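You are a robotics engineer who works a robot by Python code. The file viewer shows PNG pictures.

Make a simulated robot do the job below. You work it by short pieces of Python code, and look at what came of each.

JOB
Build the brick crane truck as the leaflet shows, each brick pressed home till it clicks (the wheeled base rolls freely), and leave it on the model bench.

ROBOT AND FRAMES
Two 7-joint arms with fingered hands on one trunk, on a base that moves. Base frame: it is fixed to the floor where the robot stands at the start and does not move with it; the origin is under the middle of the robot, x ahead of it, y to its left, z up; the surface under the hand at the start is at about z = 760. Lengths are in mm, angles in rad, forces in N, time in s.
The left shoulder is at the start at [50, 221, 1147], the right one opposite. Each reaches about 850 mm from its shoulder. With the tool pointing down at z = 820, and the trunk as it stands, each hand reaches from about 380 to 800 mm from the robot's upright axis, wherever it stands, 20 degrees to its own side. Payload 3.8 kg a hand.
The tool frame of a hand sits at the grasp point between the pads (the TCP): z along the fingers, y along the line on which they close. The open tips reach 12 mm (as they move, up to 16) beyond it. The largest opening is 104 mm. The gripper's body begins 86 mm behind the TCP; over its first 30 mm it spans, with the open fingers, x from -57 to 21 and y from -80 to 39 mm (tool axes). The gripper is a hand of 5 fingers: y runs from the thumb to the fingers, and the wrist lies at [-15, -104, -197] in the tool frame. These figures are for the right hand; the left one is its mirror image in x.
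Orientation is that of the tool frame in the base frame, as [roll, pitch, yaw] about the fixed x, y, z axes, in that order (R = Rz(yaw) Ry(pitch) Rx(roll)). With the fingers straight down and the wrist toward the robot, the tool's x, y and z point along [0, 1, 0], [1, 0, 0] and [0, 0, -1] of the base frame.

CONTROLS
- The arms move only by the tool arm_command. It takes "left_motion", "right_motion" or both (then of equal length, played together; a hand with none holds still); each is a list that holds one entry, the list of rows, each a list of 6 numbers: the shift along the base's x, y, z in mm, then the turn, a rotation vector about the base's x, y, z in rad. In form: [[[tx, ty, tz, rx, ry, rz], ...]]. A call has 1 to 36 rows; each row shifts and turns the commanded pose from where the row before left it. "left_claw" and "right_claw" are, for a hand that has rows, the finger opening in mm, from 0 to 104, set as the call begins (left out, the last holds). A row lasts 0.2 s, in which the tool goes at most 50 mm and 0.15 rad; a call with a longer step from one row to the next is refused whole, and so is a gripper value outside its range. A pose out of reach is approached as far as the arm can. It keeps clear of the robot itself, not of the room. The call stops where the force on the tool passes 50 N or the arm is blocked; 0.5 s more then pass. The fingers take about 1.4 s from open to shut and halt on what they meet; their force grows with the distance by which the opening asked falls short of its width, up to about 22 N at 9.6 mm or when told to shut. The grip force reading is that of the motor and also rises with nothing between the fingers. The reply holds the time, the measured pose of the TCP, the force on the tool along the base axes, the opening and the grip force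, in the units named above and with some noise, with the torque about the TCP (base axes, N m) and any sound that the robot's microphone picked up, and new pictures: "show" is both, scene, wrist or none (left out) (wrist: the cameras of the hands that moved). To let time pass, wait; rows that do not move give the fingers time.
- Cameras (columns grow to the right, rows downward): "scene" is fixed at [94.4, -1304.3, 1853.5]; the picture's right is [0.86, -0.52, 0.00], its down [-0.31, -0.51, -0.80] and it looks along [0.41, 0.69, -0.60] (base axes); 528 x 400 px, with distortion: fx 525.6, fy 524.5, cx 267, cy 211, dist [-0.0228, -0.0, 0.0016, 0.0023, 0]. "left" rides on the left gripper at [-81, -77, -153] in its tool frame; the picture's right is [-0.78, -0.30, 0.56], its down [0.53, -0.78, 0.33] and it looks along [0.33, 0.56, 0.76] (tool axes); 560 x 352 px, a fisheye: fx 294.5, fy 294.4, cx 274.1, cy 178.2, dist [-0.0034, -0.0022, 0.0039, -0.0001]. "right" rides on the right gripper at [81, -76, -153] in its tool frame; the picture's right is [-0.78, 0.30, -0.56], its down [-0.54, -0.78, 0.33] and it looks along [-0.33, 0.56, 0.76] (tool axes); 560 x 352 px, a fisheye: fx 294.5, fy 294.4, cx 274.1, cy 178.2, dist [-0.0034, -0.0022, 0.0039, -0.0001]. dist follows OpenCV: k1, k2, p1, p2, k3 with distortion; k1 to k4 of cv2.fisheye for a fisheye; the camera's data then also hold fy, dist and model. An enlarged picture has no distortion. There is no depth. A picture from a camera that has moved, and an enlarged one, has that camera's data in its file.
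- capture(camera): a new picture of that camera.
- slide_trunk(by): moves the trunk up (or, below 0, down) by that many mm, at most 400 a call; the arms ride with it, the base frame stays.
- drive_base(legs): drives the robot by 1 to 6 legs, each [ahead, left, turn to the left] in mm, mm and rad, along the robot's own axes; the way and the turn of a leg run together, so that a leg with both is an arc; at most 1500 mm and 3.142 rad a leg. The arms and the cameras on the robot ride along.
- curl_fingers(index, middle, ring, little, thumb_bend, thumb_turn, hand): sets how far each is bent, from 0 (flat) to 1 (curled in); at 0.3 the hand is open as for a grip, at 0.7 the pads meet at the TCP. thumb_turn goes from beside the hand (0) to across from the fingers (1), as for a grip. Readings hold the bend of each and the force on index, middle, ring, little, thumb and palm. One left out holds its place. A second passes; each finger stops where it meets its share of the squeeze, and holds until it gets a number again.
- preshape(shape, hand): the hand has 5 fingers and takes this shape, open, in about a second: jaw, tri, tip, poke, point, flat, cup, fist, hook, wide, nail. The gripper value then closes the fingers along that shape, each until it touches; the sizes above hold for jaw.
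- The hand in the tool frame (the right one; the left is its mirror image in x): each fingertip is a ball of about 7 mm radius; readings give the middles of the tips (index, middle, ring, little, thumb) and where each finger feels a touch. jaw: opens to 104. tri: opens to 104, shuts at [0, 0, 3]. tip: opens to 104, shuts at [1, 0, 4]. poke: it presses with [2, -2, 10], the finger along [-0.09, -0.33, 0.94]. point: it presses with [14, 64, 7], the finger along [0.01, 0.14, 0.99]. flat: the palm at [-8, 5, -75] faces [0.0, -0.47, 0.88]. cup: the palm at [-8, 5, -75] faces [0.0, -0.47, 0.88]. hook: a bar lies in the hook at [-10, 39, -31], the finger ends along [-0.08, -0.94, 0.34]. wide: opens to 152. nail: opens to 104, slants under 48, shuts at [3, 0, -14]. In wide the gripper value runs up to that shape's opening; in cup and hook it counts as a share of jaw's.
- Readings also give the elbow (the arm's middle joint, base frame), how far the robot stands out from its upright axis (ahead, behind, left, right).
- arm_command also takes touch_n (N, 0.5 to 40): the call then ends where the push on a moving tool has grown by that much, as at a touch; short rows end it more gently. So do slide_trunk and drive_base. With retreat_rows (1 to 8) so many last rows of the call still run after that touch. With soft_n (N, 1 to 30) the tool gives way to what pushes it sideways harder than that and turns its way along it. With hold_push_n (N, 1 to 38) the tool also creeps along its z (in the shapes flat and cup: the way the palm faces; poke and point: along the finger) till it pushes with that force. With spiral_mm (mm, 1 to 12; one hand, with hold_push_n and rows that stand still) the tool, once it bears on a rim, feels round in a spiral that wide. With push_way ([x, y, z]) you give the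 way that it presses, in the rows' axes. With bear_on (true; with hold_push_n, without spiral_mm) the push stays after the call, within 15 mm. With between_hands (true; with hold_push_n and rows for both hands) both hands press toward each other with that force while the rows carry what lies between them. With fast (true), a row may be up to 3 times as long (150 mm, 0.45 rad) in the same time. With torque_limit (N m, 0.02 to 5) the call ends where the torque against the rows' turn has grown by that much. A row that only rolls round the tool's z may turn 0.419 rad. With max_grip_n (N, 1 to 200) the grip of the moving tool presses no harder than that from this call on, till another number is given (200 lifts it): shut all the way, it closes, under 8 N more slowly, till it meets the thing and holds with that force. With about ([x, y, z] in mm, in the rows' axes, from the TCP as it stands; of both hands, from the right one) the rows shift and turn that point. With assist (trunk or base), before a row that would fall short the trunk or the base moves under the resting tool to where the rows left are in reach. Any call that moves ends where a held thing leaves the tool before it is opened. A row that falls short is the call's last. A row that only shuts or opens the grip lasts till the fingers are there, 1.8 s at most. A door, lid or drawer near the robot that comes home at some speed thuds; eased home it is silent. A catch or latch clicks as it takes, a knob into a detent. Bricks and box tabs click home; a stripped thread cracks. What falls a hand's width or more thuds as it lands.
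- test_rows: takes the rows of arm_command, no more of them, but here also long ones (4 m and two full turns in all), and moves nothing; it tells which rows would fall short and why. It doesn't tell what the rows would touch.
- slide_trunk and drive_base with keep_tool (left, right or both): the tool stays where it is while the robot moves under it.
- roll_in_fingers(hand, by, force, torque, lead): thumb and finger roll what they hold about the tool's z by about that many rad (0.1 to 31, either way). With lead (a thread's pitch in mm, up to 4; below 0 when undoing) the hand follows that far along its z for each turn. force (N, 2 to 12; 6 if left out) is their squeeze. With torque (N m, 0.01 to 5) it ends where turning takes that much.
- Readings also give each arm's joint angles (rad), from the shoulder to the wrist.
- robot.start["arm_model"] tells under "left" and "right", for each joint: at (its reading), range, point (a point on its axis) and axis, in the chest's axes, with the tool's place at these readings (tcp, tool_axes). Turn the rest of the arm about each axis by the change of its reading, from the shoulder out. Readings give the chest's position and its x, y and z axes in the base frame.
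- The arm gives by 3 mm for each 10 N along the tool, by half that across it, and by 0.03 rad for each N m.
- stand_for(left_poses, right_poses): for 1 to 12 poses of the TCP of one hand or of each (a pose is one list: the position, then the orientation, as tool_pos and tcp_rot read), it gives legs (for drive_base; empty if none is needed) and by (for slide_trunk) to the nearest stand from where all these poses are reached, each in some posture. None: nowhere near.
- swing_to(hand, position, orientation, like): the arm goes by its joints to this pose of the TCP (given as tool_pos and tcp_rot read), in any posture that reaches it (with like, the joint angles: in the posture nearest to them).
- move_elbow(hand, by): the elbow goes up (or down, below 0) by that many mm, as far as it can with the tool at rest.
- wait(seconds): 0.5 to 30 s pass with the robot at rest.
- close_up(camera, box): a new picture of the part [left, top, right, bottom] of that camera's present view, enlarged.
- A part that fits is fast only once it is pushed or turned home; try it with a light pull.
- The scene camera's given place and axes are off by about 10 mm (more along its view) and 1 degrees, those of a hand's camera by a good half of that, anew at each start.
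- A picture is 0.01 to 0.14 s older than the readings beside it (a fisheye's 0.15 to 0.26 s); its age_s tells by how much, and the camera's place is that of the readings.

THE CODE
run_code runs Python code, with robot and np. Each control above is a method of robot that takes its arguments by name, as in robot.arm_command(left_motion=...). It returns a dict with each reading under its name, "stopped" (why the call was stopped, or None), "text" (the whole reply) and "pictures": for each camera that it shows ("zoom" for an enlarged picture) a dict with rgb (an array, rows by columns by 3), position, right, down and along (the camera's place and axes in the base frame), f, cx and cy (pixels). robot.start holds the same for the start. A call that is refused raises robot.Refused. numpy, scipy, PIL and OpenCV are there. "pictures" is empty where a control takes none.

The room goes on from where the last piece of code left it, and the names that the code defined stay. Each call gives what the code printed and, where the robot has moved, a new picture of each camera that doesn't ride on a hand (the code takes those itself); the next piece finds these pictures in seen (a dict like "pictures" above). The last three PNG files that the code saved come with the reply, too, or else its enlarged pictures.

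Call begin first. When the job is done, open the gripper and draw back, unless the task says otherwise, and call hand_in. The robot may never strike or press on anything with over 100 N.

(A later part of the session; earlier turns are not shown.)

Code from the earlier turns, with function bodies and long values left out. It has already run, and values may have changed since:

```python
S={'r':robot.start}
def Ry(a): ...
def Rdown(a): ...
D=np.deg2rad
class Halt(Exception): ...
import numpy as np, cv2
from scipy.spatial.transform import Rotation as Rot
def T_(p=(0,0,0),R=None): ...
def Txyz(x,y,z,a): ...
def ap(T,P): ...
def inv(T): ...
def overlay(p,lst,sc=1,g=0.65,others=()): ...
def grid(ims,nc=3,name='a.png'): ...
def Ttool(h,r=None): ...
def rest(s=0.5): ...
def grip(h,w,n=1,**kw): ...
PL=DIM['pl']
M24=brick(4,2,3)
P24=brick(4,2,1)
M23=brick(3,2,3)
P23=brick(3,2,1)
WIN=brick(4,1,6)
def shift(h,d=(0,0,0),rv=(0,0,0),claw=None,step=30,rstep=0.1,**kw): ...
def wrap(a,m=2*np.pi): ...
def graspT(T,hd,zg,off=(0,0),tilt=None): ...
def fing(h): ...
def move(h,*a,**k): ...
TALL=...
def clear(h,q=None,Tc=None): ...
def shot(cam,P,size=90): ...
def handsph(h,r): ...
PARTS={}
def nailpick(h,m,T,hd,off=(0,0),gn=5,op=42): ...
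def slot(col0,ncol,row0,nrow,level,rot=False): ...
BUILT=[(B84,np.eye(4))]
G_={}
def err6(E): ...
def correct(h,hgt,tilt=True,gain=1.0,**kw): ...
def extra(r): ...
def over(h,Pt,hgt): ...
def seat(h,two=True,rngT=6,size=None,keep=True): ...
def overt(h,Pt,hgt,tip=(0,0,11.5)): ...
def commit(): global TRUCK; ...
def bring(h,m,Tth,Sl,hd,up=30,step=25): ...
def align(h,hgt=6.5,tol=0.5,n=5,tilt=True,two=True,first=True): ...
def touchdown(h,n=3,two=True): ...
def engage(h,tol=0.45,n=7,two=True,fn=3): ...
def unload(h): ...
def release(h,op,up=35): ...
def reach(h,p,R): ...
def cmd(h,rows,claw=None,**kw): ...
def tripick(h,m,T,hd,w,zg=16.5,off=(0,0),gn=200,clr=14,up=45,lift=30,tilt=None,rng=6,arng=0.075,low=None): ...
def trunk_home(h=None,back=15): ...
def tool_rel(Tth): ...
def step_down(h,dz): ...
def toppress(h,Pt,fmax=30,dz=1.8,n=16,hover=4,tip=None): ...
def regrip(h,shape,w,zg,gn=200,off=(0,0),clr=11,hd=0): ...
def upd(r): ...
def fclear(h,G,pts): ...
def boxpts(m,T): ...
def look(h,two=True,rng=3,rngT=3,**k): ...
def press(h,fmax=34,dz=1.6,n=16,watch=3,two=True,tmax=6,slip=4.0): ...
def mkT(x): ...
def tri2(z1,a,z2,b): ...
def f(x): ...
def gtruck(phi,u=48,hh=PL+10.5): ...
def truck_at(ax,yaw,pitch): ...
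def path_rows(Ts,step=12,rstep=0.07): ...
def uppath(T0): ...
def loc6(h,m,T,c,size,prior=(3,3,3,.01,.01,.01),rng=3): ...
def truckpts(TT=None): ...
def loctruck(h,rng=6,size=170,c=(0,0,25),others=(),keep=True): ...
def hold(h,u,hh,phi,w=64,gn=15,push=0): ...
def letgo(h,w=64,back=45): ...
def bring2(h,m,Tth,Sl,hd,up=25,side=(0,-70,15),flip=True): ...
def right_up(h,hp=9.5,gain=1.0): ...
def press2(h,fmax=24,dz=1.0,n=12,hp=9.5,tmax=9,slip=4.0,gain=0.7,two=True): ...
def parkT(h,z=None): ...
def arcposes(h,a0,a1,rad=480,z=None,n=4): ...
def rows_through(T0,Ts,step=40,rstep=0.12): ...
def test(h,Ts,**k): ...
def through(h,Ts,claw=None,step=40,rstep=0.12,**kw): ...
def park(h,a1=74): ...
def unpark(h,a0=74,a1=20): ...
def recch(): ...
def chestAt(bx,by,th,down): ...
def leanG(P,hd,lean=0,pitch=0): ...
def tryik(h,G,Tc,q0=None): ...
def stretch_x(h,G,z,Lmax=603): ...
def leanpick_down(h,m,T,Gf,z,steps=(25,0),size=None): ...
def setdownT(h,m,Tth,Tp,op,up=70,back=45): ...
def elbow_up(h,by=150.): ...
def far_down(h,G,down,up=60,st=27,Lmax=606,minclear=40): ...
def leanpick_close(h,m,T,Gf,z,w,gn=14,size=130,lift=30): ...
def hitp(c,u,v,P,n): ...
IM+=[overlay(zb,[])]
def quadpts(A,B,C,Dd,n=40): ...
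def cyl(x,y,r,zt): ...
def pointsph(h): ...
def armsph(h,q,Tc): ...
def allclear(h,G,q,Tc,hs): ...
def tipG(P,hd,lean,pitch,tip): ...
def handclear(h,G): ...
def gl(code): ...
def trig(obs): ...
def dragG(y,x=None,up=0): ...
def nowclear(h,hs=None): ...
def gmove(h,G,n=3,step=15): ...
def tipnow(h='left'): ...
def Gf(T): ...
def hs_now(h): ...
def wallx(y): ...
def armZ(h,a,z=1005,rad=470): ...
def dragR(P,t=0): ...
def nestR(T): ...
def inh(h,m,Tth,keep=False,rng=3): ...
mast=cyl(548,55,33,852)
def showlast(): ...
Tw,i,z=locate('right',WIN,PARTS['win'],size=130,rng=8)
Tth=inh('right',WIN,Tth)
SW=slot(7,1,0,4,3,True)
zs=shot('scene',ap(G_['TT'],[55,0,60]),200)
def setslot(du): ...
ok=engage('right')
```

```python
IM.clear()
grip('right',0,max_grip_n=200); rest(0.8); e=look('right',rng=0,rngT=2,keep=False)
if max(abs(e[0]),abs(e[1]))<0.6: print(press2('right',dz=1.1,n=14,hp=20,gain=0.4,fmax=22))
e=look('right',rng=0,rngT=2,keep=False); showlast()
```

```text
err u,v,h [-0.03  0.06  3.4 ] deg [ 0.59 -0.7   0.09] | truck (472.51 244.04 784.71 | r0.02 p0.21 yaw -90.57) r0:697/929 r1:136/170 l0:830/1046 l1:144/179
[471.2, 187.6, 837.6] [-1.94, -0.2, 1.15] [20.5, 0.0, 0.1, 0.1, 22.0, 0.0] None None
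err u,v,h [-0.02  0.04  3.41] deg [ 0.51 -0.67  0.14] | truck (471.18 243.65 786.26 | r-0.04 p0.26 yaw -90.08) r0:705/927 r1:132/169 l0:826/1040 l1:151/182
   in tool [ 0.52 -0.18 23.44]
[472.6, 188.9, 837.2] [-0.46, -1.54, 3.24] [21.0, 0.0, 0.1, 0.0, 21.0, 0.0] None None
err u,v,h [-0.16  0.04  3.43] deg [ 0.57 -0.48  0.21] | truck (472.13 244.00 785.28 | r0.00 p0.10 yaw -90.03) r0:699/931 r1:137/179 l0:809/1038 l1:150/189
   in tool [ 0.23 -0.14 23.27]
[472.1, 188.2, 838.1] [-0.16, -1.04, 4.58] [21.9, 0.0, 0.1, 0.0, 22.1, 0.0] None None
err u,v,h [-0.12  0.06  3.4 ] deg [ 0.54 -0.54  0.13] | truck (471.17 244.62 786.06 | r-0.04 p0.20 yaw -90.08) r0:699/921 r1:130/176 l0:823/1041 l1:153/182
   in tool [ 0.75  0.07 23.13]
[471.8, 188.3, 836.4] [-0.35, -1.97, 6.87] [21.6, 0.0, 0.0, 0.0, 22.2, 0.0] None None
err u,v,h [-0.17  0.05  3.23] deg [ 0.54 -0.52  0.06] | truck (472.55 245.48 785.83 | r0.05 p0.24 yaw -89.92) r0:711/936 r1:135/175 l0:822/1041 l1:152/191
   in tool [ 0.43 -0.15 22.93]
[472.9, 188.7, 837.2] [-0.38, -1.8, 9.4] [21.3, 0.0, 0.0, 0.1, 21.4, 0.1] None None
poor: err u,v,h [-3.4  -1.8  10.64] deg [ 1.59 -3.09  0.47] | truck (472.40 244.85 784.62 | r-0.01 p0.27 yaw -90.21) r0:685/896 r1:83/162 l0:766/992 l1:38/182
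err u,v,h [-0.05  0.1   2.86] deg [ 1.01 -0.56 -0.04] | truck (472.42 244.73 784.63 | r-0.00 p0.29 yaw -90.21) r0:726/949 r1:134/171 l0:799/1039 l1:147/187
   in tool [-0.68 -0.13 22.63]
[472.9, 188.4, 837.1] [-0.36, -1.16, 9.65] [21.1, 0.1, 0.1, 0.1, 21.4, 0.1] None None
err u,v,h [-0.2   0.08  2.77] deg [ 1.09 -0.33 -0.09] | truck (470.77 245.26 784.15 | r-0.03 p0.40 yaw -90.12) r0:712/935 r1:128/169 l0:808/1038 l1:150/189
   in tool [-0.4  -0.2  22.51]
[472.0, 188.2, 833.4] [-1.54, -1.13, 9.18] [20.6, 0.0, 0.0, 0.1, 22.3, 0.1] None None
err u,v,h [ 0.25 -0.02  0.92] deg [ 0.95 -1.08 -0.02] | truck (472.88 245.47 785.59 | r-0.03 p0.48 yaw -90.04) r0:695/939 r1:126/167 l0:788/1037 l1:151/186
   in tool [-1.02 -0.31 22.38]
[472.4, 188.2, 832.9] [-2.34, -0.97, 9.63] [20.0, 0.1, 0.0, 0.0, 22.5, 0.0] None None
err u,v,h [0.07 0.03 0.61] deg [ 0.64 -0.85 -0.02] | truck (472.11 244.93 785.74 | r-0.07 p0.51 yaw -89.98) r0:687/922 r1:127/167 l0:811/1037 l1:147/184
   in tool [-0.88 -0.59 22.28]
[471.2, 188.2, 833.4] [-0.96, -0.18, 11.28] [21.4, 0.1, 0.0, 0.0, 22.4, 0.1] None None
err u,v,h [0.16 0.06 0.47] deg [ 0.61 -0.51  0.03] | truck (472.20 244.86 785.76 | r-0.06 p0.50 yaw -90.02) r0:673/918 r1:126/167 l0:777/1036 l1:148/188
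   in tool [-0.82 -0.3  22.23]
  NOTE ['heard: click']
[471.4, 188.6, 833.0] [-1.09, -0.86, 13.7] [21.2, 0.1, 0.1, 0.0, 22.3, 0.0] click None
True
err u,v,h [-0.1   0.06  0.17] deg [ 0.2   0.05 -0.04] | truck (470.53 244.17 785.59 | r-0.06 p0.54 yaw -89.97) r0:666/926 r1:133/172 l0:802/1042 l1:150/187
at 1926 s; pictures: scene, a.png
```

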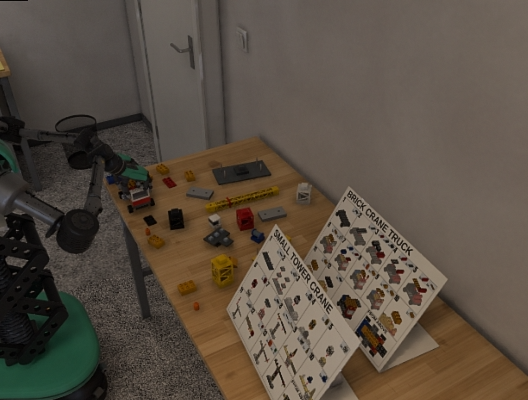

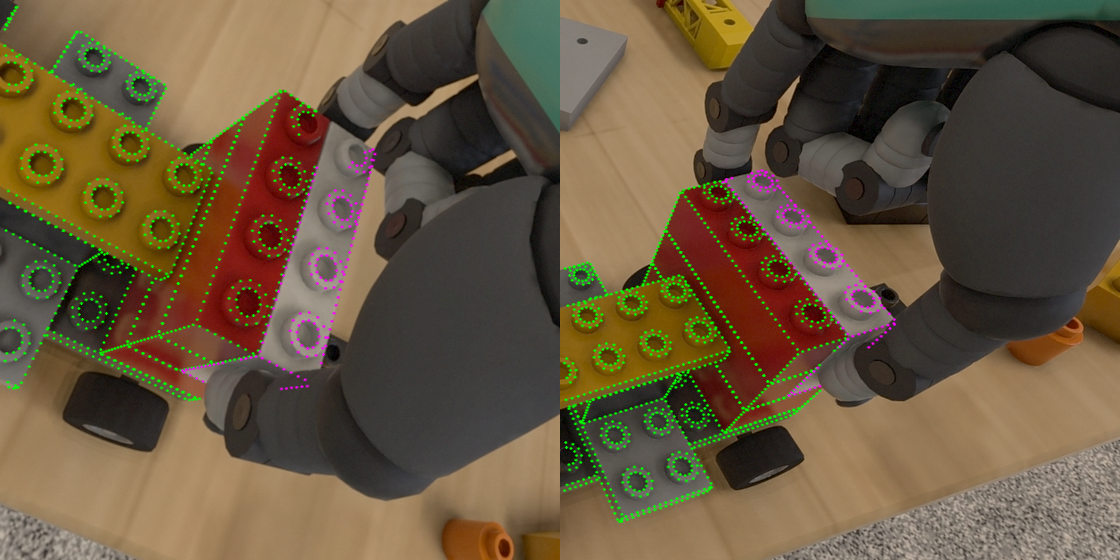

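```python
IM.clear()
release('right',75,up=50); e=seat('right')
if abs(e[2])<0.6: commit()
print(len(BUILT)); IM.clear()
shift('right',[0,-40,25]); move('right',[430,60,935],Rdown(D(35)),quiet=True)
letgo('left'); move('left',[500,385,900],Rdown(D(15)),quiet=True)
Tth=tripick('left',M24,PARTS['yel24'],D(25),32,zg=13.8,gn=14,clr=14,lift=30)
grid(IM,3)
```

```text
seat u,v,h [0.01 0.06 0.32] deg [ 0.17 -0.15 -0.11] | truck (470.67 245.29 784.17 | r-0.13 p0.22 yaw -90.29) r0:840/1069 r1:211/218 l0:823/1062 l1:192/208
10
seen (546.87 372.79 760.89 | r0.00 p0.00 yaw -64.75) 306 333
seen (547.10 373.37 759.30 | r0.00 p0.00 yaw -64.81) 307 351
to go [  0.98  -1.41 -23.58]
off by [1.31 0.95 0.45]
open 27.0 grip 14.0 ff [7.3, 5.4, 0.1, 0.1, 12.7, 0.0] tips [[-8.0, 18.7, 3.2], [8.7, 18.7, 3.4], [0.8, -22.7, 3.3]] F [0.2, -0.1, -0.3]
open 27.0 grip 14.0 ff [7.2, 5.3, 0.0, 0.1, 12.6, 0.0] tips [[-8.0, 18.7, 3.2], [8.7, 18.7, 3.4], [0.8, -22.7, 3.3]] F [-0.6, 0.2, 0.0] [[-8.6, 14.2, 3.9], [9.9, 13.6, 3.1], None, None, [0.7, -18.0, 3.4]]
held (545.61 371.82 788.31 | r-1.06 p1.80 yaw -66.89) | in tool [ 1.57 -1.58 13.11] 227 256 [0.085, 0.105, 0.157, 0.003, 0.002, 0.002]
at 1951 s; pictures: scene, a.png
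```

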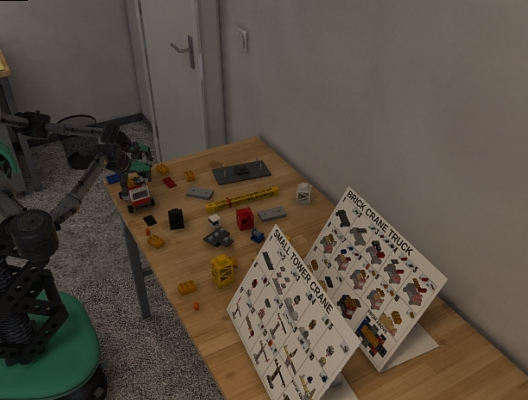

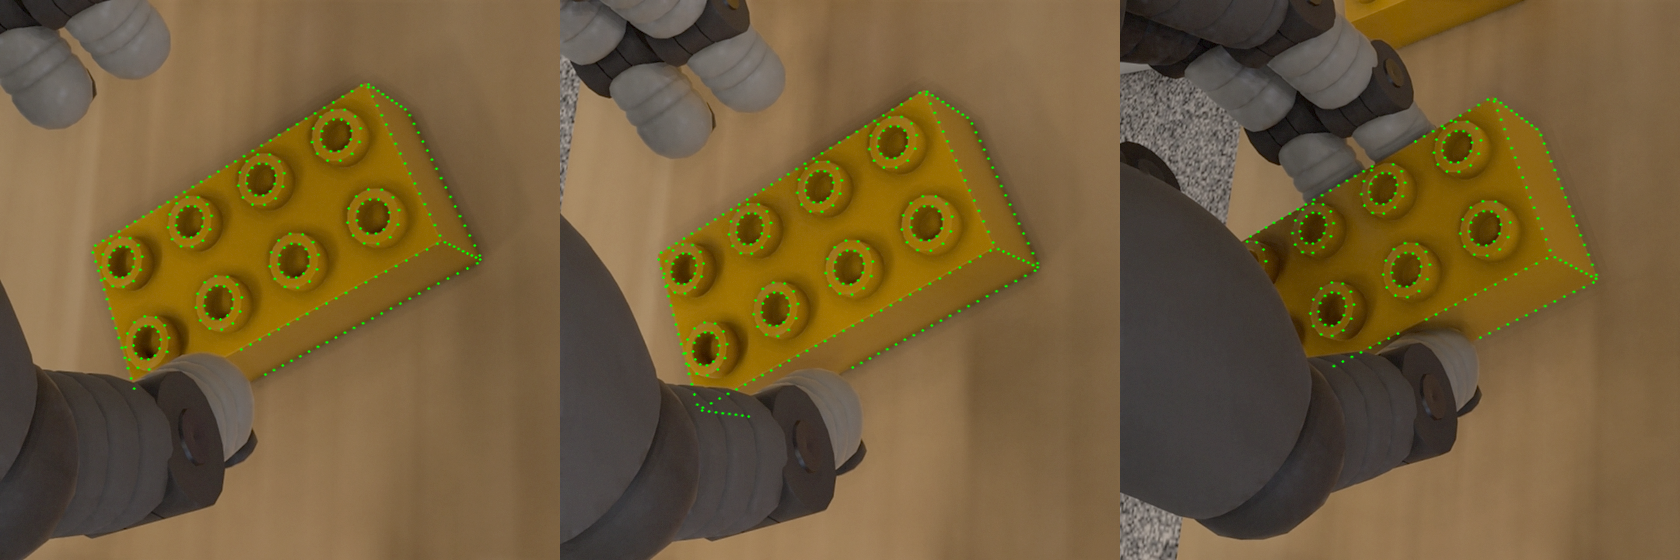

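```python
IM.clear()
shift('left',[0,0,85]); 
bring2('left',M24,Tth,T_([-8,0,0])@slot(2,4,1,2,5),0,up=22,side=(0,25,25))
e=look('left',rng=4,rngT=5,keep=False)
setslot(5); e=look('left',keep=False,rng=2,rngT=2); correct('left',8); e=look('left',keep=False,rng=2,rngT=2)
setslot(3); print(G_['slot'][:3,3])
e=align('left',hgt=6.5,first=False,tol=0.45)
e=touchdown('left'); ok=engage('left'); print(ok)
showlast()
```

```text
[left] t=1956.8 p=[471.5 249.9 858.4] rpy=[-3.14, -0.005, 1.599] F=[0.4, -0.8, -0.1] open=27.0 grip=14.1
{'leaf': (593, 'hand'), 'wall': (550, 'hand'), 'tall': (26, 'hand'), 'bench': (173, 'wrist')} [1.098, 0.318, -1.189, 1.836, 0.394, -1.663, 1.222]
err u,v,h [ 1.12 -1.75 22.43] deg [-1.06  2.92  0.01] | truck (470.79 243.10 785.18 | r-0.10 p-0.08 yaw -90.26) l0:742/911 l1:190/215 r0:707/1045 r1:177/223
err u,v,h [-3.95 -1.69 22.34] deg [-1.    2.89 -0.07] | truck (470.79 243.07 785.15 | r-0.09 p-0.08 yaw -90.26) l0:770/976 l1:195/215 r0:732/1071 r1:177/224
err u,v,h [-0.35  0.5   8.02] deg [-0.1  -0.43 -0.18] | truck (472.18 243.09 785.38 | r-0.03 p-0.09 yaw -90.29) l0:698/877 l1:199/219 r0:690/1007 r1:172/207
[ 0.    0.   38.11]
err u,v,h [-3.51  0.58  7.97] deg [-0.14 -0.33 -0.13] | truck (472.15 243.02 785.42 | r-0.01 p-0.11 yaw -90.29) l0:694/889 l1:197/222 r0:694/1019 r1:168/209
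err u,v,h [-0.5   0.27  6.7 ] deg [ 0.22 -0.01 -0.15] | truck (473.33 242.80 784.93 | r-0.02 p-0.14 yaw -90.25) l0:694/872 l1:194/214 r0:691/1013 r1:159/191
err u,v,h [-0.45 -1.1   6.06] deg [-0.18  0.23  0.35] | truck (471.78 243.97 785.53 | r-0.05 p-0.13 yaw -90.24) l0:688/857 l1:184/204 r0:673/1012 r1:150/176
err u,v,h [-0.65 -0.04  7.84] deg [ 0.71 -0.15  2.05] | truck (470.76 241.61 785.06 | r-0.05 p-0.17 yaw -90.23) l0:666/848 l1:177/196 r0:679/1005 r1:144/179
err u,v,h [-0.39 -0.66  7.  ] deg [ 0.17 -0.76 -1.08] | truck (471.09 241.05 784.49 | r-0.05 p-0.13 yaw -90.27) l0:703/887 l1:181/202 r0:706/1023 r1:155/195
[left] t=1965.9 p=[473.8 241.7 839.6] rpy=[3.139, 0.034, 1.579] F=[0.0, 0.7, 2.1] open=26.2 grip=13.2 STOP:stopped in row 6 ( None
err u,v,h [-1.45  0.02  3.77] deg [-0.06  0.04 -1.52] | truck (472.08 240.45 784.64 | r-0.04 p-0.15 yaw -90.24) l0:709/879 l1:191/210 r0:701/1024 r1:152/173
[-0.35, -0.09, 1.38]
err u,v,h [-0.14  0.17  3.21] deg [0.04 0.29 0.04] | truck (471.74 239.73 785.04 | r-0.03 p-0.17 yaw -90.27) l0:690/848 l1:165/180 r0:700/1012 r1:129/160
  F [-1.74, -0.39, 1.27] None
True
at 1971 s; pictures: scene, a.png
```

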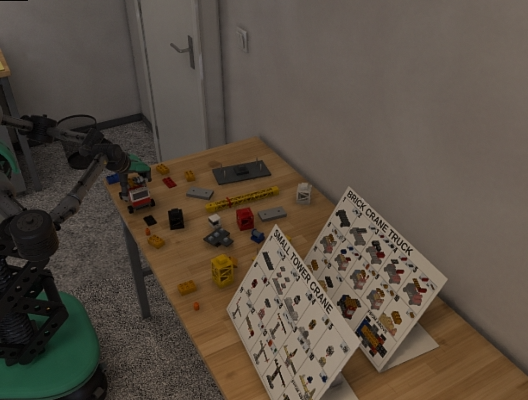

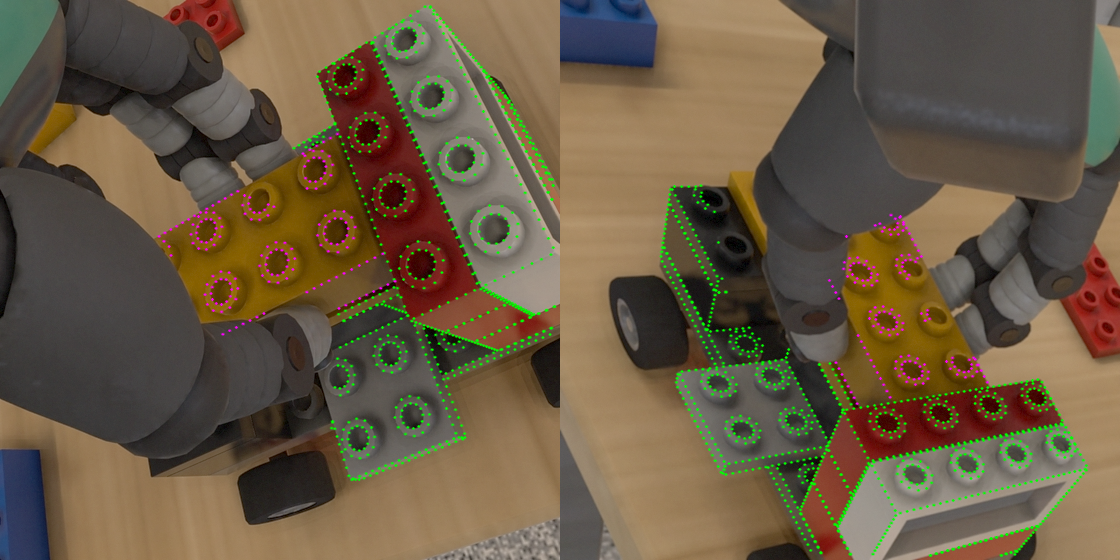

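```python
IM.clear()
grip('left',0,max_grip_n=200); rest(0.8); e=look('left',rng=0,rngT=2,keep=False)
if max(abs(e[0]),abs(e[1]))<0.6: print(press('left',fmax=30,dz=1.6,watch=3))
e=look('left',rng=0,rngT=2,keep=False); showlast()
```

```text
err u,v,h [-0.19  0.18  3.18] deg [0.03 0.38 0.1 ] | truck (472.13 240.03 784.96 | r-0.04 p-0.15 yaw -90.67) l0:701/872 l1:175/188 r0:714/1023 r1:132/159
[474.8, 239.7, 839.4] [-1.34, 0.12, 4.64] [11.8, 8.2, 0.0, 0.0, 21.3, 0.0] [[-7.7, 16.5, 3.6], [-0.4, -23.2, 3.2]] None None
[475.0, 239.9, 839.3] [-2.35, 0.11, 5.94] [11.2, 8.7, 0.0, 0.0, 22.1, 0.0] [[-7.7, 16.5, 3.6], [-0.4, -23.2, 3.2]] None None
[475.5, 239.3, 839.1] [-1.51, -0.21, 7.5] [11.1, 9.1, 0.0, 0.1, 21.7, 0.0] [[-9.7, 17.3, 4.3], [-0.4, -23.2, 3.2]] None None
err u,v,h [-0.15  0.19  2.99] deg [-0.22  0.2   0.05] | truck (472.06 240.09 786.61 | r-0.04 p-0.02 yaw -90.63) l0:676/831 l1:165/179 r0:697/1000 r1:109/127
   in tool [ 0.94 -2.23 12.56]
[474.3, 239.3, 840.1] [-1.24, 0.28, 10.25] [11.5, 9.4, 0.0, 0.1, 21.6, 0.0] [[-9.7, 17.3, 4.3], [-0.4, -23.2, 3.2]] None None
[474.1, 238.4, 838.3] [-1.15, -0.36, 12.2] [11.5, 9.5, 0.0, 0.0, 22.0, 0.1] [[-9.7, 17.3, 4.3], [-0.4, -23.2, 3.2]] None None
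[473.9, 238.0, 837.8] [-0.52, -0.41, 15.59] [12.7, 10.5, 0.0, 0.1, 24.3, 0.0] [[-9.7, 17.3, 4.3], [-0.4, -23.2, 3.2]] None None
err u,v,h [-0.12  0.14  2.7 ] deg [-0.3   0.28  0.09] | truck (473.74 236.95 785.03 | r0.07 p-0.15 yaw -90.61) l0:667/826 l1:171/189 r0:697/983 r1:115/133
   in tool [ 0.65 -2.01 11.78]
[474.2, 236.5, 838.7] [-1.01, -0.32, 16.5] [12.5, 10.4, 0.1, 0.0, 24.7, 0.1] [[-9.7, 17.3, 4.3], [-0.7, -23.4, 3.1]] None None
[475.5, 238.8, 835.0] [-3.45, -0.07, 16.96] [11.3, 9.9, 0.1, 0.1, 25.1, 0.0] [[-9.7, 17.3, 4.3], [-0.7, -23.4, 3.1]] None None
  NOTE ['heard: click']
[475.0, 239.4, 836.0] [-2.57, -0.2, 16.54] [11.6, 9.9, 0.0, 0.1, 24.6, 0.0] [[-9.7, 17.3, 4.3], [-0.7, -23.4, 3.1]] click None
True
err u,v,h [-0.01 -0.04 -0.08] deg [-0.49  0.17  0.01] | truck (471.17 240.19 785.77 | r-0.00 p-0.12 yaw -90.62) l0:687/849 l1:176/193 r0:688/987 r1:113/151
at 1983 s; pictures: scene, a.png
```

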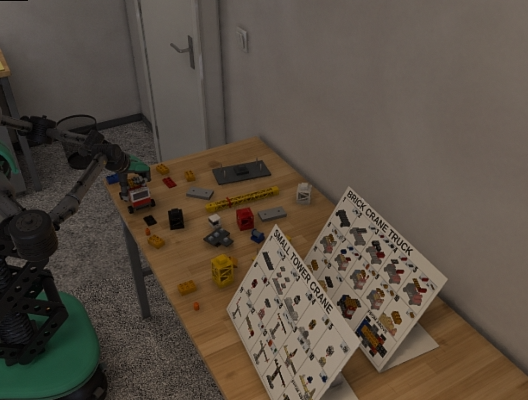

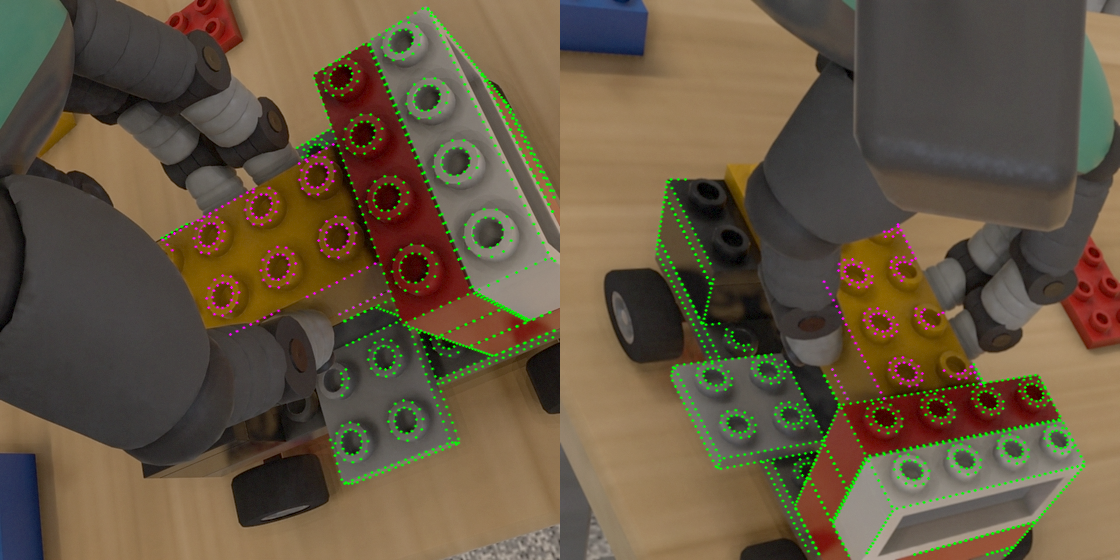

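```python
IM.clear()
release('left',44,up=45); e=seat('left')
if abs(e[2])<0.6: commit()
print(len(BUILT)); IM.clear()
shift('left',[0,30,25]); move('left',[450,420,880],Rdown(0),quiet=True,claw=78)
Tth=tripick('left',M24,PARTS['blue'],0,64,zg=13.8,gn=14,clr=12,lift=30)
grid(IM,3)
upd(robot.preshape(shape='tri',hand='right')); grip('right',80)
for phi in (42,48):
    for back in (0,16,50):
        G=G_['TT']@gtruck(D(phi),48,PL+11)@T_([0,1.6,-back]); print(phi,back,round(fclear('right',G,truckpts()),1),round(fclear('right',G,mast)),round(fclear('right',G,boxpts(P23,PARTS['blk23']))))
```

```text
seat u,v,h [-0.12 -0.13 -0.02] deg [-0.69  0.27  0.07] | truck (472.02 242.07 784.01 | r0.05 p-0.07 yaw -90.56) l0:904/1179 l1:243/267 r0:873/1255 r1:204/239
11
seen (450.31 419.51 759.65 | r0.00 p0.00 yaw 179.72) 336 357
seen (449.50 419.43 759.39 | r0.00 p0.00 yaw 179.73) 320 353
to go [ -0.4   -0.74 -24.73]
off by [ 0.46 -0.71 -0.15]
open 57.1 grip 14.7 ff [6.4, 7.4, 0.1, 0.0, 14.0, 0.1] tips [[-8.3, 35.7, 3.5], [7.9, 35.8, 3.3], [0.2, -36.6, 2.5]] F [0.2, 0.0, -0.7]
open 57.1 grip 13.7 ff [6.7, 7.4, 0.0, 0.0, 13.9, 0.0] tips [[-8.3, 35.7, 3.5], [7.9, 35.8, 3.3], [0.2, -36.6, 2.5]] F [-0.3, 0.0, -0.4] [[-8.2, 32.3, 4.0], [7.3, 30.9, 4.7], None, None, [-0.7, -31.6, 3.1]]
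held (452.87 420.57 790.63 | r1.44 p0.45 yaw 179.68) | in tool [-0.57  0.2  13.94] 264 330 [0.114, 0.087, 0.153, 0.002, 0.002, 0.001]
42 0 1.2 37 37
42 16 5.3 31 48
42 50 13.1 19 65
48 0 0.4 35 30
48 16 5.3 28 41
48 50 15.8 16 60
at 2004 s; pictures: scene, a.png
```

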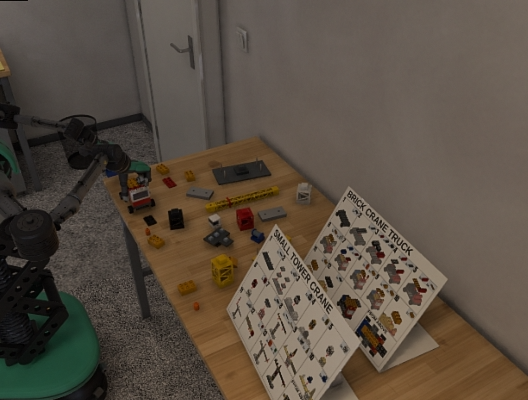

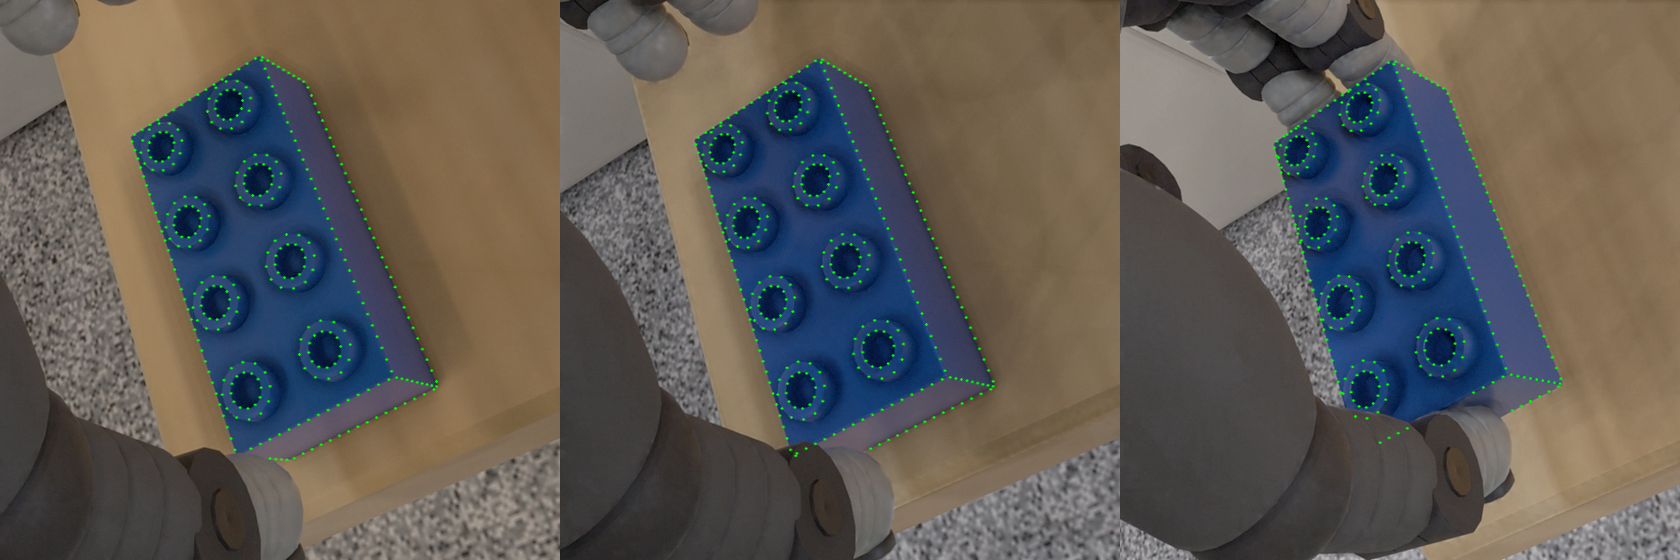

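```python
IM.clear()
sp=handsph('right',S['r']); TPs=ap(inv(G_['TT']),truckpts())
for phi in (38,42):
  for u in (48,51):
    for hh in (PL+13,PL+16,PL+20):
        G=gtruck(D(phi),u,hh)@T_([0,1.6,0]); C=ap(G,sp[:,:3]); d=[(np.linalg.norm(TPs-c,axis=1).min()-r,k) for k,(c,r) in enumerate(zip(C,sp[:,3]))]; d.sort()
        print(phi,u,hh,round(d[0][0],1),np.round(C[d[0][1]]),np.round(sp[d[0][1]]))
```

```text
38 48 19.35089 3.6 [55. 48. 14.] [-9. 47.  4.  8.]
38 48 22.35089 5.3 [ 48. -46.  22.] [ -0. -48.   4.   9.]
38 48 26.35089 5.3 [ 48. -46.  26.] [ -0. -48.   4.   9.]
38 51 19.35089 4.7 [58. 48. 14.] [-9. 47.  4.  8.]
38 51 22.35089 5.3 [ 51. -46.  22.] [ -0. -48.   4.   9.]
38 51 26.35089 5.3 [ 51. -46.  26.] [ -0. -48.   4.   9.]
42 48 19.35089 3.0 [55. 48. 13.] [-9. 47.  4.  8.]
42 48 22.35089 5.3 [ 48. -46.  22.] [ -0. -48.   4.   9.]
42 48 26.35089 5.3 [ 48. -46.  26.] [ -0. -48.   4.   9.]
42 51 19.35089 4.2 [58. 48. 13.] [-9. 47.  4.  8.]
42 51 22.35089 5.3 [ 51. -46.  22.] [ -0. -48.   4.   9.]
42 51 26.35089 5.3 [ 51. -46.  26.] [ -0. -48.   4.   9.]
at 2004 s; pictures: none, as the robot has not moved
```

```python
IM.clear()
shift('left',[10,-10,70])
move('right',[465,120,915],Rdown(0)@Ry(D(20)),quiet=True); rest(); print(S['r']['right_joint angles'],S['r']['right_elbow'],clear('right'))
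hold('right',49,PL+17,D(42)); print(S['r']['right_joint angles'],S['r']['right_elbow'],clear('right'))
Tth=inh('left',M24,Tth)
bring2('left',M24,Tth,T_([-8,0,0])@slot(0,2,0,4,5,True),0,up=20,side=(0,45,20))
e=look('left',rng=4,rngT=4); grid(IM,3)
```

```text
[0.862, 1.14, -0.775, 2.208, 0.946, -1.114, 1.084] [138.4, -201.6, 1048.2] {'leaf': (442, 'elbow'), 'wall': (559, 'hand'), 'tall': (83, 'hand'), 'bench': (215, 'wrist')}
truck (471.85 241.24 785.88 | r0.00 p0.00 yaw -90.52) 1327 1731
truck (472.59 242.49 786.99 | r0.00 p0.00 yaw -90.51) 1278 1705
truck (472.61 241.53 786.11 | r0.00 p0.00 yaw -90.58) 1214 1629
open 57.5 grip 14.9 ff [6.8, 7.1, 0.0, 0.1, 13.8, 0.0] tips [[7.8, 34.8, 3.9], [-8.6, 35.8, 4.0], [-0.2, -38.8, 2.9]] F [0.4, 0.5, -0.1]
truck (473.28 241.59 786.13 | r0.00 p0.00 yaw -90.07) 1170 1534
[0.599, 0.97, -0.853, 1.983, 0.819, -0.592, 1.148] [127.6, -172.0, 982.8] {'leaf': (432, 'elbow'), 'wall': (547, 'hand'), 'tall': (-1, 'hand'), 'bench': (76, 'wrist')}
in tool [-0.74 -0.24 14.06] deg [-179.3   -0.2  -90.4] 292 331 [6.8, 7.6, 0.0, 0.0, 14.2, 0.0] 56.6
[left] t=2022.1 p=[473.3 300.2 859.3] rpy=[-3.14, -0.002, 1.566] F=[0.1, 0.5, -0.2] open=57.6 grip=13.6
{'leaf': (641, 'hand'), 'wall': (547, 'hand'), 'tall': (25, 'hand'), 'bench': (172, 'wrist')} [1.031, 0.471, -1.107, 1.944, 0.421, -1.611, 1.126]
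err u,v,h [-2.79  0.68 21.6 ] deg [0.07 0.59 0.07] | truck (473.37 240.71 784.51 | r-0.17 p-0.04 yaw -90.10) l0:593/759 l1:276/323 r0:635/909 r1:191/287
at 2023 s; pictures: scene, a.png
```

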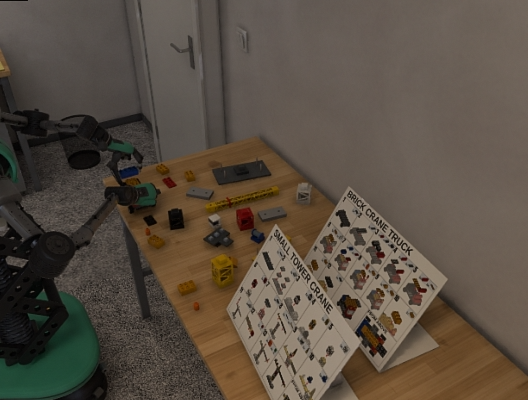

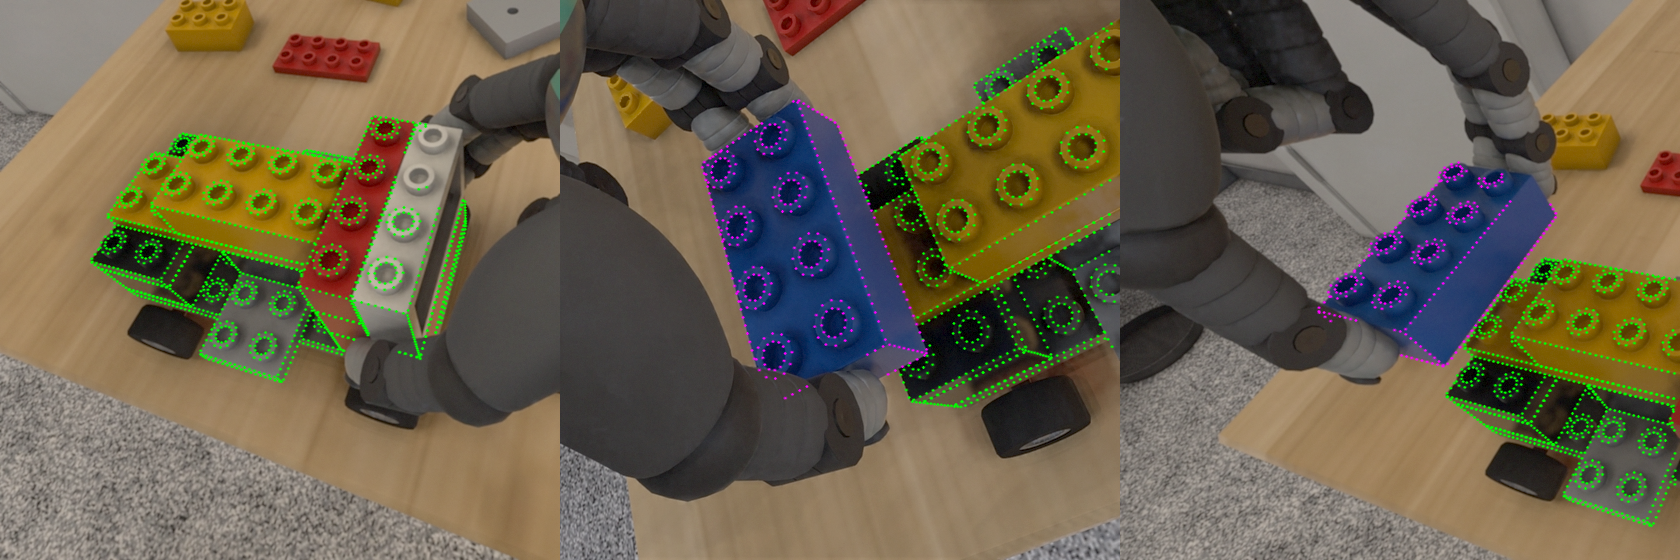

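```python
IM.clear()
def closein(h,du1,du2,hgt=6.5):
    setslot(du1); e=look(h,keep=False,rng=2,rngT=2); correct(h,8); e=look(h,keep=False,rng=2,rngT=2)
    setslot(du2); print(G_['slot'][:3,3])
    e=align(h,hgt=hgt,first=False,tol=0.45); e=touchdown(h); ok=engage(h); print('engaged',ok); return ok
if closein('left',5,3):
    grip('left',0,max_grip_n=200); rest(0.8); e=look('left',rng=0,rngT=2,keep=False)
    if max(abs(e[0]),abs(e[1]))<0.6: print(press2('left',dz=1.2,n=14,hp=9.5,fmax=22))
    e=look('left',rng=0,rngT=2,keep=False)
showlast()
```

```text
err u,v,h [-7.85  0.72 21.5 ] deg [ 0.04  0.55 -0.02] | truck (473.55 240.74 784.49 | r-0.16 p-0.03 yaw -90.06) l0:602/807 l1:294/323 r0:657/934 r1:202/301
err u,v,h [1.45 0.03 7.31] deg [-0.31  0.31  0.19] | truck (472.58 241.34 783.53 | r-0.16 p-0.00 yaw -90.20) l0:560/702 l1:268/312 r0:628/865 r1:211/286
[-47.86   0.    38.11]
err u,v,h [-1.69  0.01  7.32] deg [-0.3   0.34  0.14] | truck (472.48 241.23 783.62 | r-0.17 p-0.01 yaw -90.17) l0:585/729 l1:262/312 r0:632/873 r1:218/287
err u,v,h [-0.05 -0.29  5.62] deg [ 0.43 -0.16  0.77] | truck (473.11 241.15 786.23 | r-0.47 p0.00 yaw -90.27) l0:565/732 l1:279/311 r0:633/859 r1:211/283
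err u,v,h [-0.97  0.43  6.34] deg [ 0.34 -0.02  0.16] | truck (473.27 241.51 785.67 | r-0.45 p-0.03 yaw -90.32) l0:578/716 l1:271/313 r0:630/866 r1:208/285
err u,v,h [ 0.02 -0.67  6.73] deg [-0.35 -0.24 -0.52] | truck (471.40 241.62 784.98 | r-0.43 p-0.01 yaw -90.33) l0:562/730 l1:280/312 r0:629/866 r1:210/286
err u,v,h [-0.72  0.04  6.15] deg [-0.18  0.21 -0.39] | truck (472.32 240.92 785.15 | r-0.42 p-0.01 yaw -90.36) l0:566/733 l1:278/312 r0:624/867 r1:209/283
[left] t=2032.3 p=[473.7 288.1 841.3] rpy=[-3.14, 0.008, 1.563] F=[-1.4, -1.0, 2.5] open=57.6 grip=14.1 STOP:stopped in row 9 None
err u,v,h [-0.1   0.02  3.18] deg [-0.11 -0.19  0.  ] | truck (472.44 240.49 785.22 | r-0.21 p-0.07 yaw -90.33) l0:557/715 l1:281/314 r0:642/866 r1:224/290
[-1.23, -0.39, 1.21]
engaged True
err u,v,h [-0.1   0.01  3.2 ] deg [ 0.05 -0.21  0.06] | truck (472.46 240.31 785.17 | r-0.25 p-0.02 yaw -90.33) l0:566/720 l1:277/309 r0:628/859 r1:217/281
[474.0, 288.0, 841.1] [-3.1, -0.12, 3.07] [9.4, 10.5, 0.0, 0.0, 23.1, 0.0] None None
err u,v,h [-0.09  0.03  3.21] deg [-0.01 -0.15  0.13] | truck (472.48 240.23 785.29 | r-0.25 p-0.04 yaw -90.51) l0:572/718 l1:277/310 r0:647/863 r1:211/283
   in tool [-0.9  -1.07 13.55]
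[475.2, 288.6, 839.1] [-2.94, 0.87, 4.88] [9.2, 10.4, 0.0, 0.0, 23.1, 0.1] None None
err u,v,h [-0.11  0.1   3.05] deg [-0.01  0.   -0.02] | truck (473.75 239.71 784.53 | r-0.14 p-0.02 yaw -90.56) l0:569/731 l1:278/309 r0:638/857 r1:206/283
   in tool [-0.59 -1.12 13.46]
[475.2, 289.0, 838.9] [-2.97, 0.4, 6.54] [9.4, 10.8, 0.0, 0.0, 22.9, 0.0] None None
err u,v,h [-0.11  0.05  3.01] deg [0.   0.01 0.05] | truck (473.38 240.57 785.72 | r-0.17 p-0.13 yaw -90.56) l0:577/732 l1:274/310 r0:630/865 r1:218/282
   in tool [-0.67 -1.12 13.31]
[474.9, 288.9, 839.5] [-2.96, 0.85, 7.72] [9.5, 10.2, 0.1, 0.0, 23.3, 0.0] None None
err u,v,h [-0.09  0.02  2.86] deg [ 0.05 -0.07  0.27] | truck (473.39 240.40 785.77 | r-0.17 p-0.16 yaw -90.55) l0:550/717 l1:270/308 r0:628/852 r1:215/284
   in tool [-0.69 -1.78 13.06]
[474.9, 289.1, 839.4] [-3.39, 0.51, 7.71] [9.8, 10.4, 0.0, 0.0, 23.2, 0.0] None None
err u,v,h [-0.14  0.08  2.77] deg [ 0.09 -0.08  0.27] | truck (473.43 240.53 785.73 | r-0.17 p-0.19 yaw -90.53) l0:558/713 l1:270/305 r0:618/848 r1:211/282
   in tool [-0.71 -1.68 13.12]
[474.8, 288.7, 839.2] [-2.09, 1.11, 9.4] [10.2, 10.6, 0.1, 0.0, 23.2, 0.0] None None
err u,v,h [-0.05  0.08  2.72] deg [ 0.18 -0.21  0.24] | truck (472.48 239.45 784.75 | r-0.19 p-0.18 yaw -90.61) l0:556/713 l1:269/309 r0:640/848 r1:214/286
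   in tool [-0.65 -1.64 12.91]
[473.6, 288.2, 838.7] [-2.99, 1.7, 11.18] [10.1, 10.6, 0.0, 0.0, 23.1, 0.1] None None
err u,v,h [-0.16  0.05  2.3 ] deg [0.11 0.21 0.1 ] | truck (473.49 240.38 786.27 | r-0.11 p-0.26 yaw -90.72) l0:564/717 l1:274/304 r0:628/852 r1:217/288
   in tool [-0.29 -1.68 12.77]
  NOTE ['heard: click']
[475.4, 287.8, 836.8] [-1.95, 1.66, 9.76] [10.1, 10.5, 0.0, 0.0, 23.0, 0.0] click None
True
err u,v,h [-0.09  0.   -0.05] deg [-0.02 -0.03 -0.  ] | truck (473.64 239.72 785.10 | r-0.18 p-0.19 yaw -90.62) l0:540/693 l1:255/303 r0:616/843 r1:218/286
at 2046 s; pictures: scene, a.png
```

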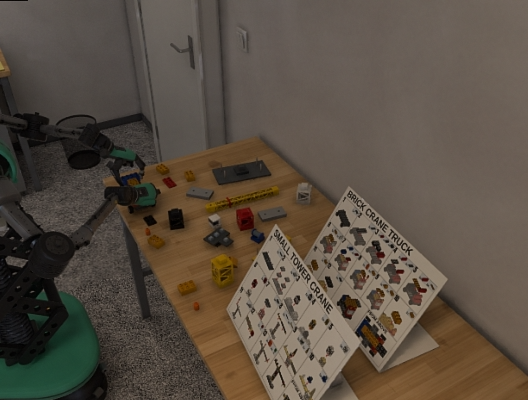

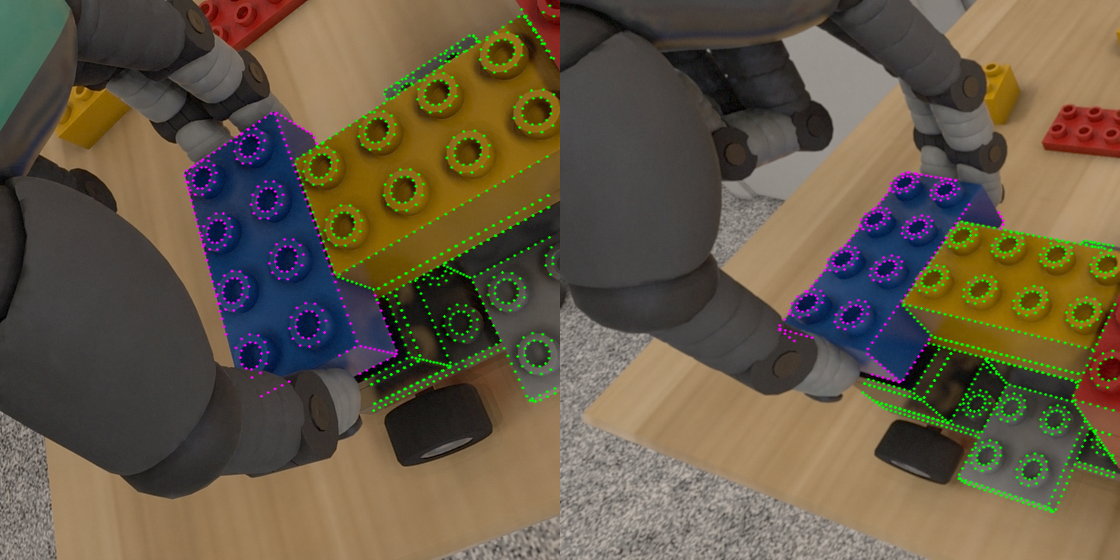

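```python
IM.clear()
release('left',75,up=45); e=seat('left')
if abs(e[2])<0.6: commit()
print(len(BUILT)); IM.clear()
shift('left',[0,40,40]); letgo('right'); shift('right',[0,-10,50]); move('right',[430,45,945],Rdown(D(35)),quiet=True)
upd(robot.preshape(shape='nail',hand='left'))
move('left',[618,300,900],Rdown(D(2)),quiet=True,claw=42); rest()
G=graspT(PARTS['redpl'],D(2),-5.5); print('truck',round(fclear('left',G,truckpts())),'yelB',round(fclear('left',G,boxpts(M23,PARTS['yelB']))),'yelF',round(fclear('left',G,boxpts(M23,PARTS['yelF']))))
Tth=nailpick('left',P24,PARTS['redpl'],D(2)); print(np.rad2deg(Rot.from_matrix(Tth[:3,:3]).as_euler('xyz')))
grid(IM,3)
```

```text
seat u,v,h [-0.08  0.   -0.05] deg [-0.02  0.01  0.03] | truck (472.34 240.27 785.13 | r-0.15 p-0.05 yaw -90.06) l0:731/932 l1:300/330 r0:677/908 r1:283/326
12
truck 36 yelB 14 yelF 25
seen (619.66 294.16 760.12 | r0.00 p0.00 yaw 91.97) 280 288
seen (619.28 294.45 758.98 | r0.00 p0.00 yaw 91.95) 241 261
to go [  0.67   0.81 -13.29]
off by [ 0.52  1.16 -4.66]
off by [ 0.76 -0.86 -3.25]
off by [-0.81 -0.1  -3.91]
open 26.9 grip 5.1 ff [7.5, 0.0, 0.0, 0.1, 6.3, 0.0] tips [[-2.6, 19.0, -14.0], [8.8, -2.3, -57.5], [-1.2, -21.7, -15.2]] F [-0.2, 0.1, 2.0] [[-2.1, 14.8, -9.8], None, None, None, [0.5, -15.7, -10.0]]
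open 26.9 grip 4.9 ff [5.3, 0.0, 0.0, 0.0, 5.1, 0.0] tips [[-2.6, 19.0, -14.0], [8.8, -2.3, -57.5], [-1.2, -21.7, -15.2]] F [0.1, -0.1, -0.1] [[-0.3, 14.8, -10.3], None, None, None, [-0.2, -16.3, -9.8]]
held (617.91 295.91 780.80 | r-0.62 p-5.32 yaw 91.16) | in tool [ 1.33 -0.26 -5.46] 192 231 [0.112, 0.13, 0.198, 0.004, 0.004, 0.002]
[179.7    5.02   1.14]
at 2079 s; pictures: scene, a.png
```

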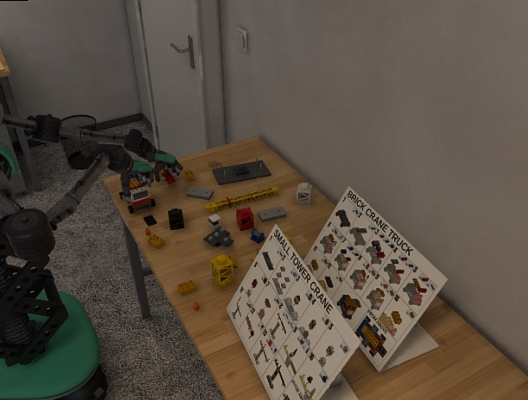

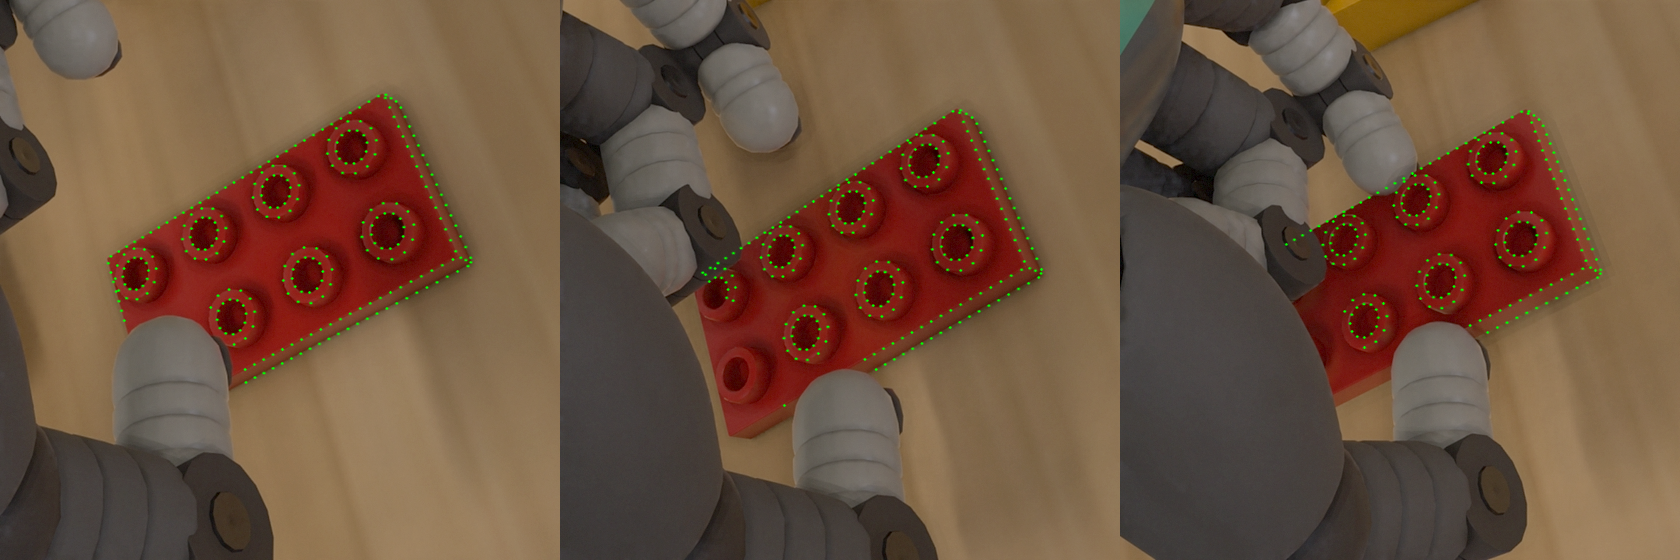

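```python
IM.clear()
Sl=slot(6,2,0,4,9,True)
Gt=G_['TT']@T_([0,0,20])@Sl@inv(Tth)
if abs(wrap(np.arctan2(Gt[1,1],Gt[0,1])-D(-90)))>np.pi/2: Sl=Sl@Txyz(0,0,0,np.pi); Gt=G_['TT']@T_([0,0,20])@Sl@inv(Tth)
G_.update(m=P24,Tth=Tth,slot=Sl)
Ts=[T_([612,280,825],Rdown(D(-15))),T_([585,235,868],Rdown(D(-55))),Gt]
print(test('left',Ts))
rows=rows_through(Ttool('left'),Ts,step=22,rstep=0.11); print(len(rows))
r=cmd('left',rows); rest(); print(r['stopped'],fing('left'))
if S['r']['left_opening']<20: raise Halt('lost')
e=look('left',rng=4,rngT=4); print(G_['Tth'][:3,3]); grid(IM,2)
```

```text
(14, 'every row is in reach')
16
None open 26.9 grip 5.4 ff [4.9, 0.0, 0.0, 0.0, 5.0, 0.0] tips [[-2.6, 19.0, -14.0], [8.8, -2.3, -57.5], [-1.2, -21.7, -15.2]] F [0.1, 0.0, -0.6]
err u,v,h [ 1.34 -3.91 19.08] deg [2.67 0.1  0.3 ] | truck (473.21 240.82 784.35 | r-0.16 p-0.03 yaw -90.50) l0:547/769 l1:202/221 r0:979/1341 r1:185/252
[ 1.36 -0.34 -5.49]
at 2083 s; pictures: scene, a.png
```

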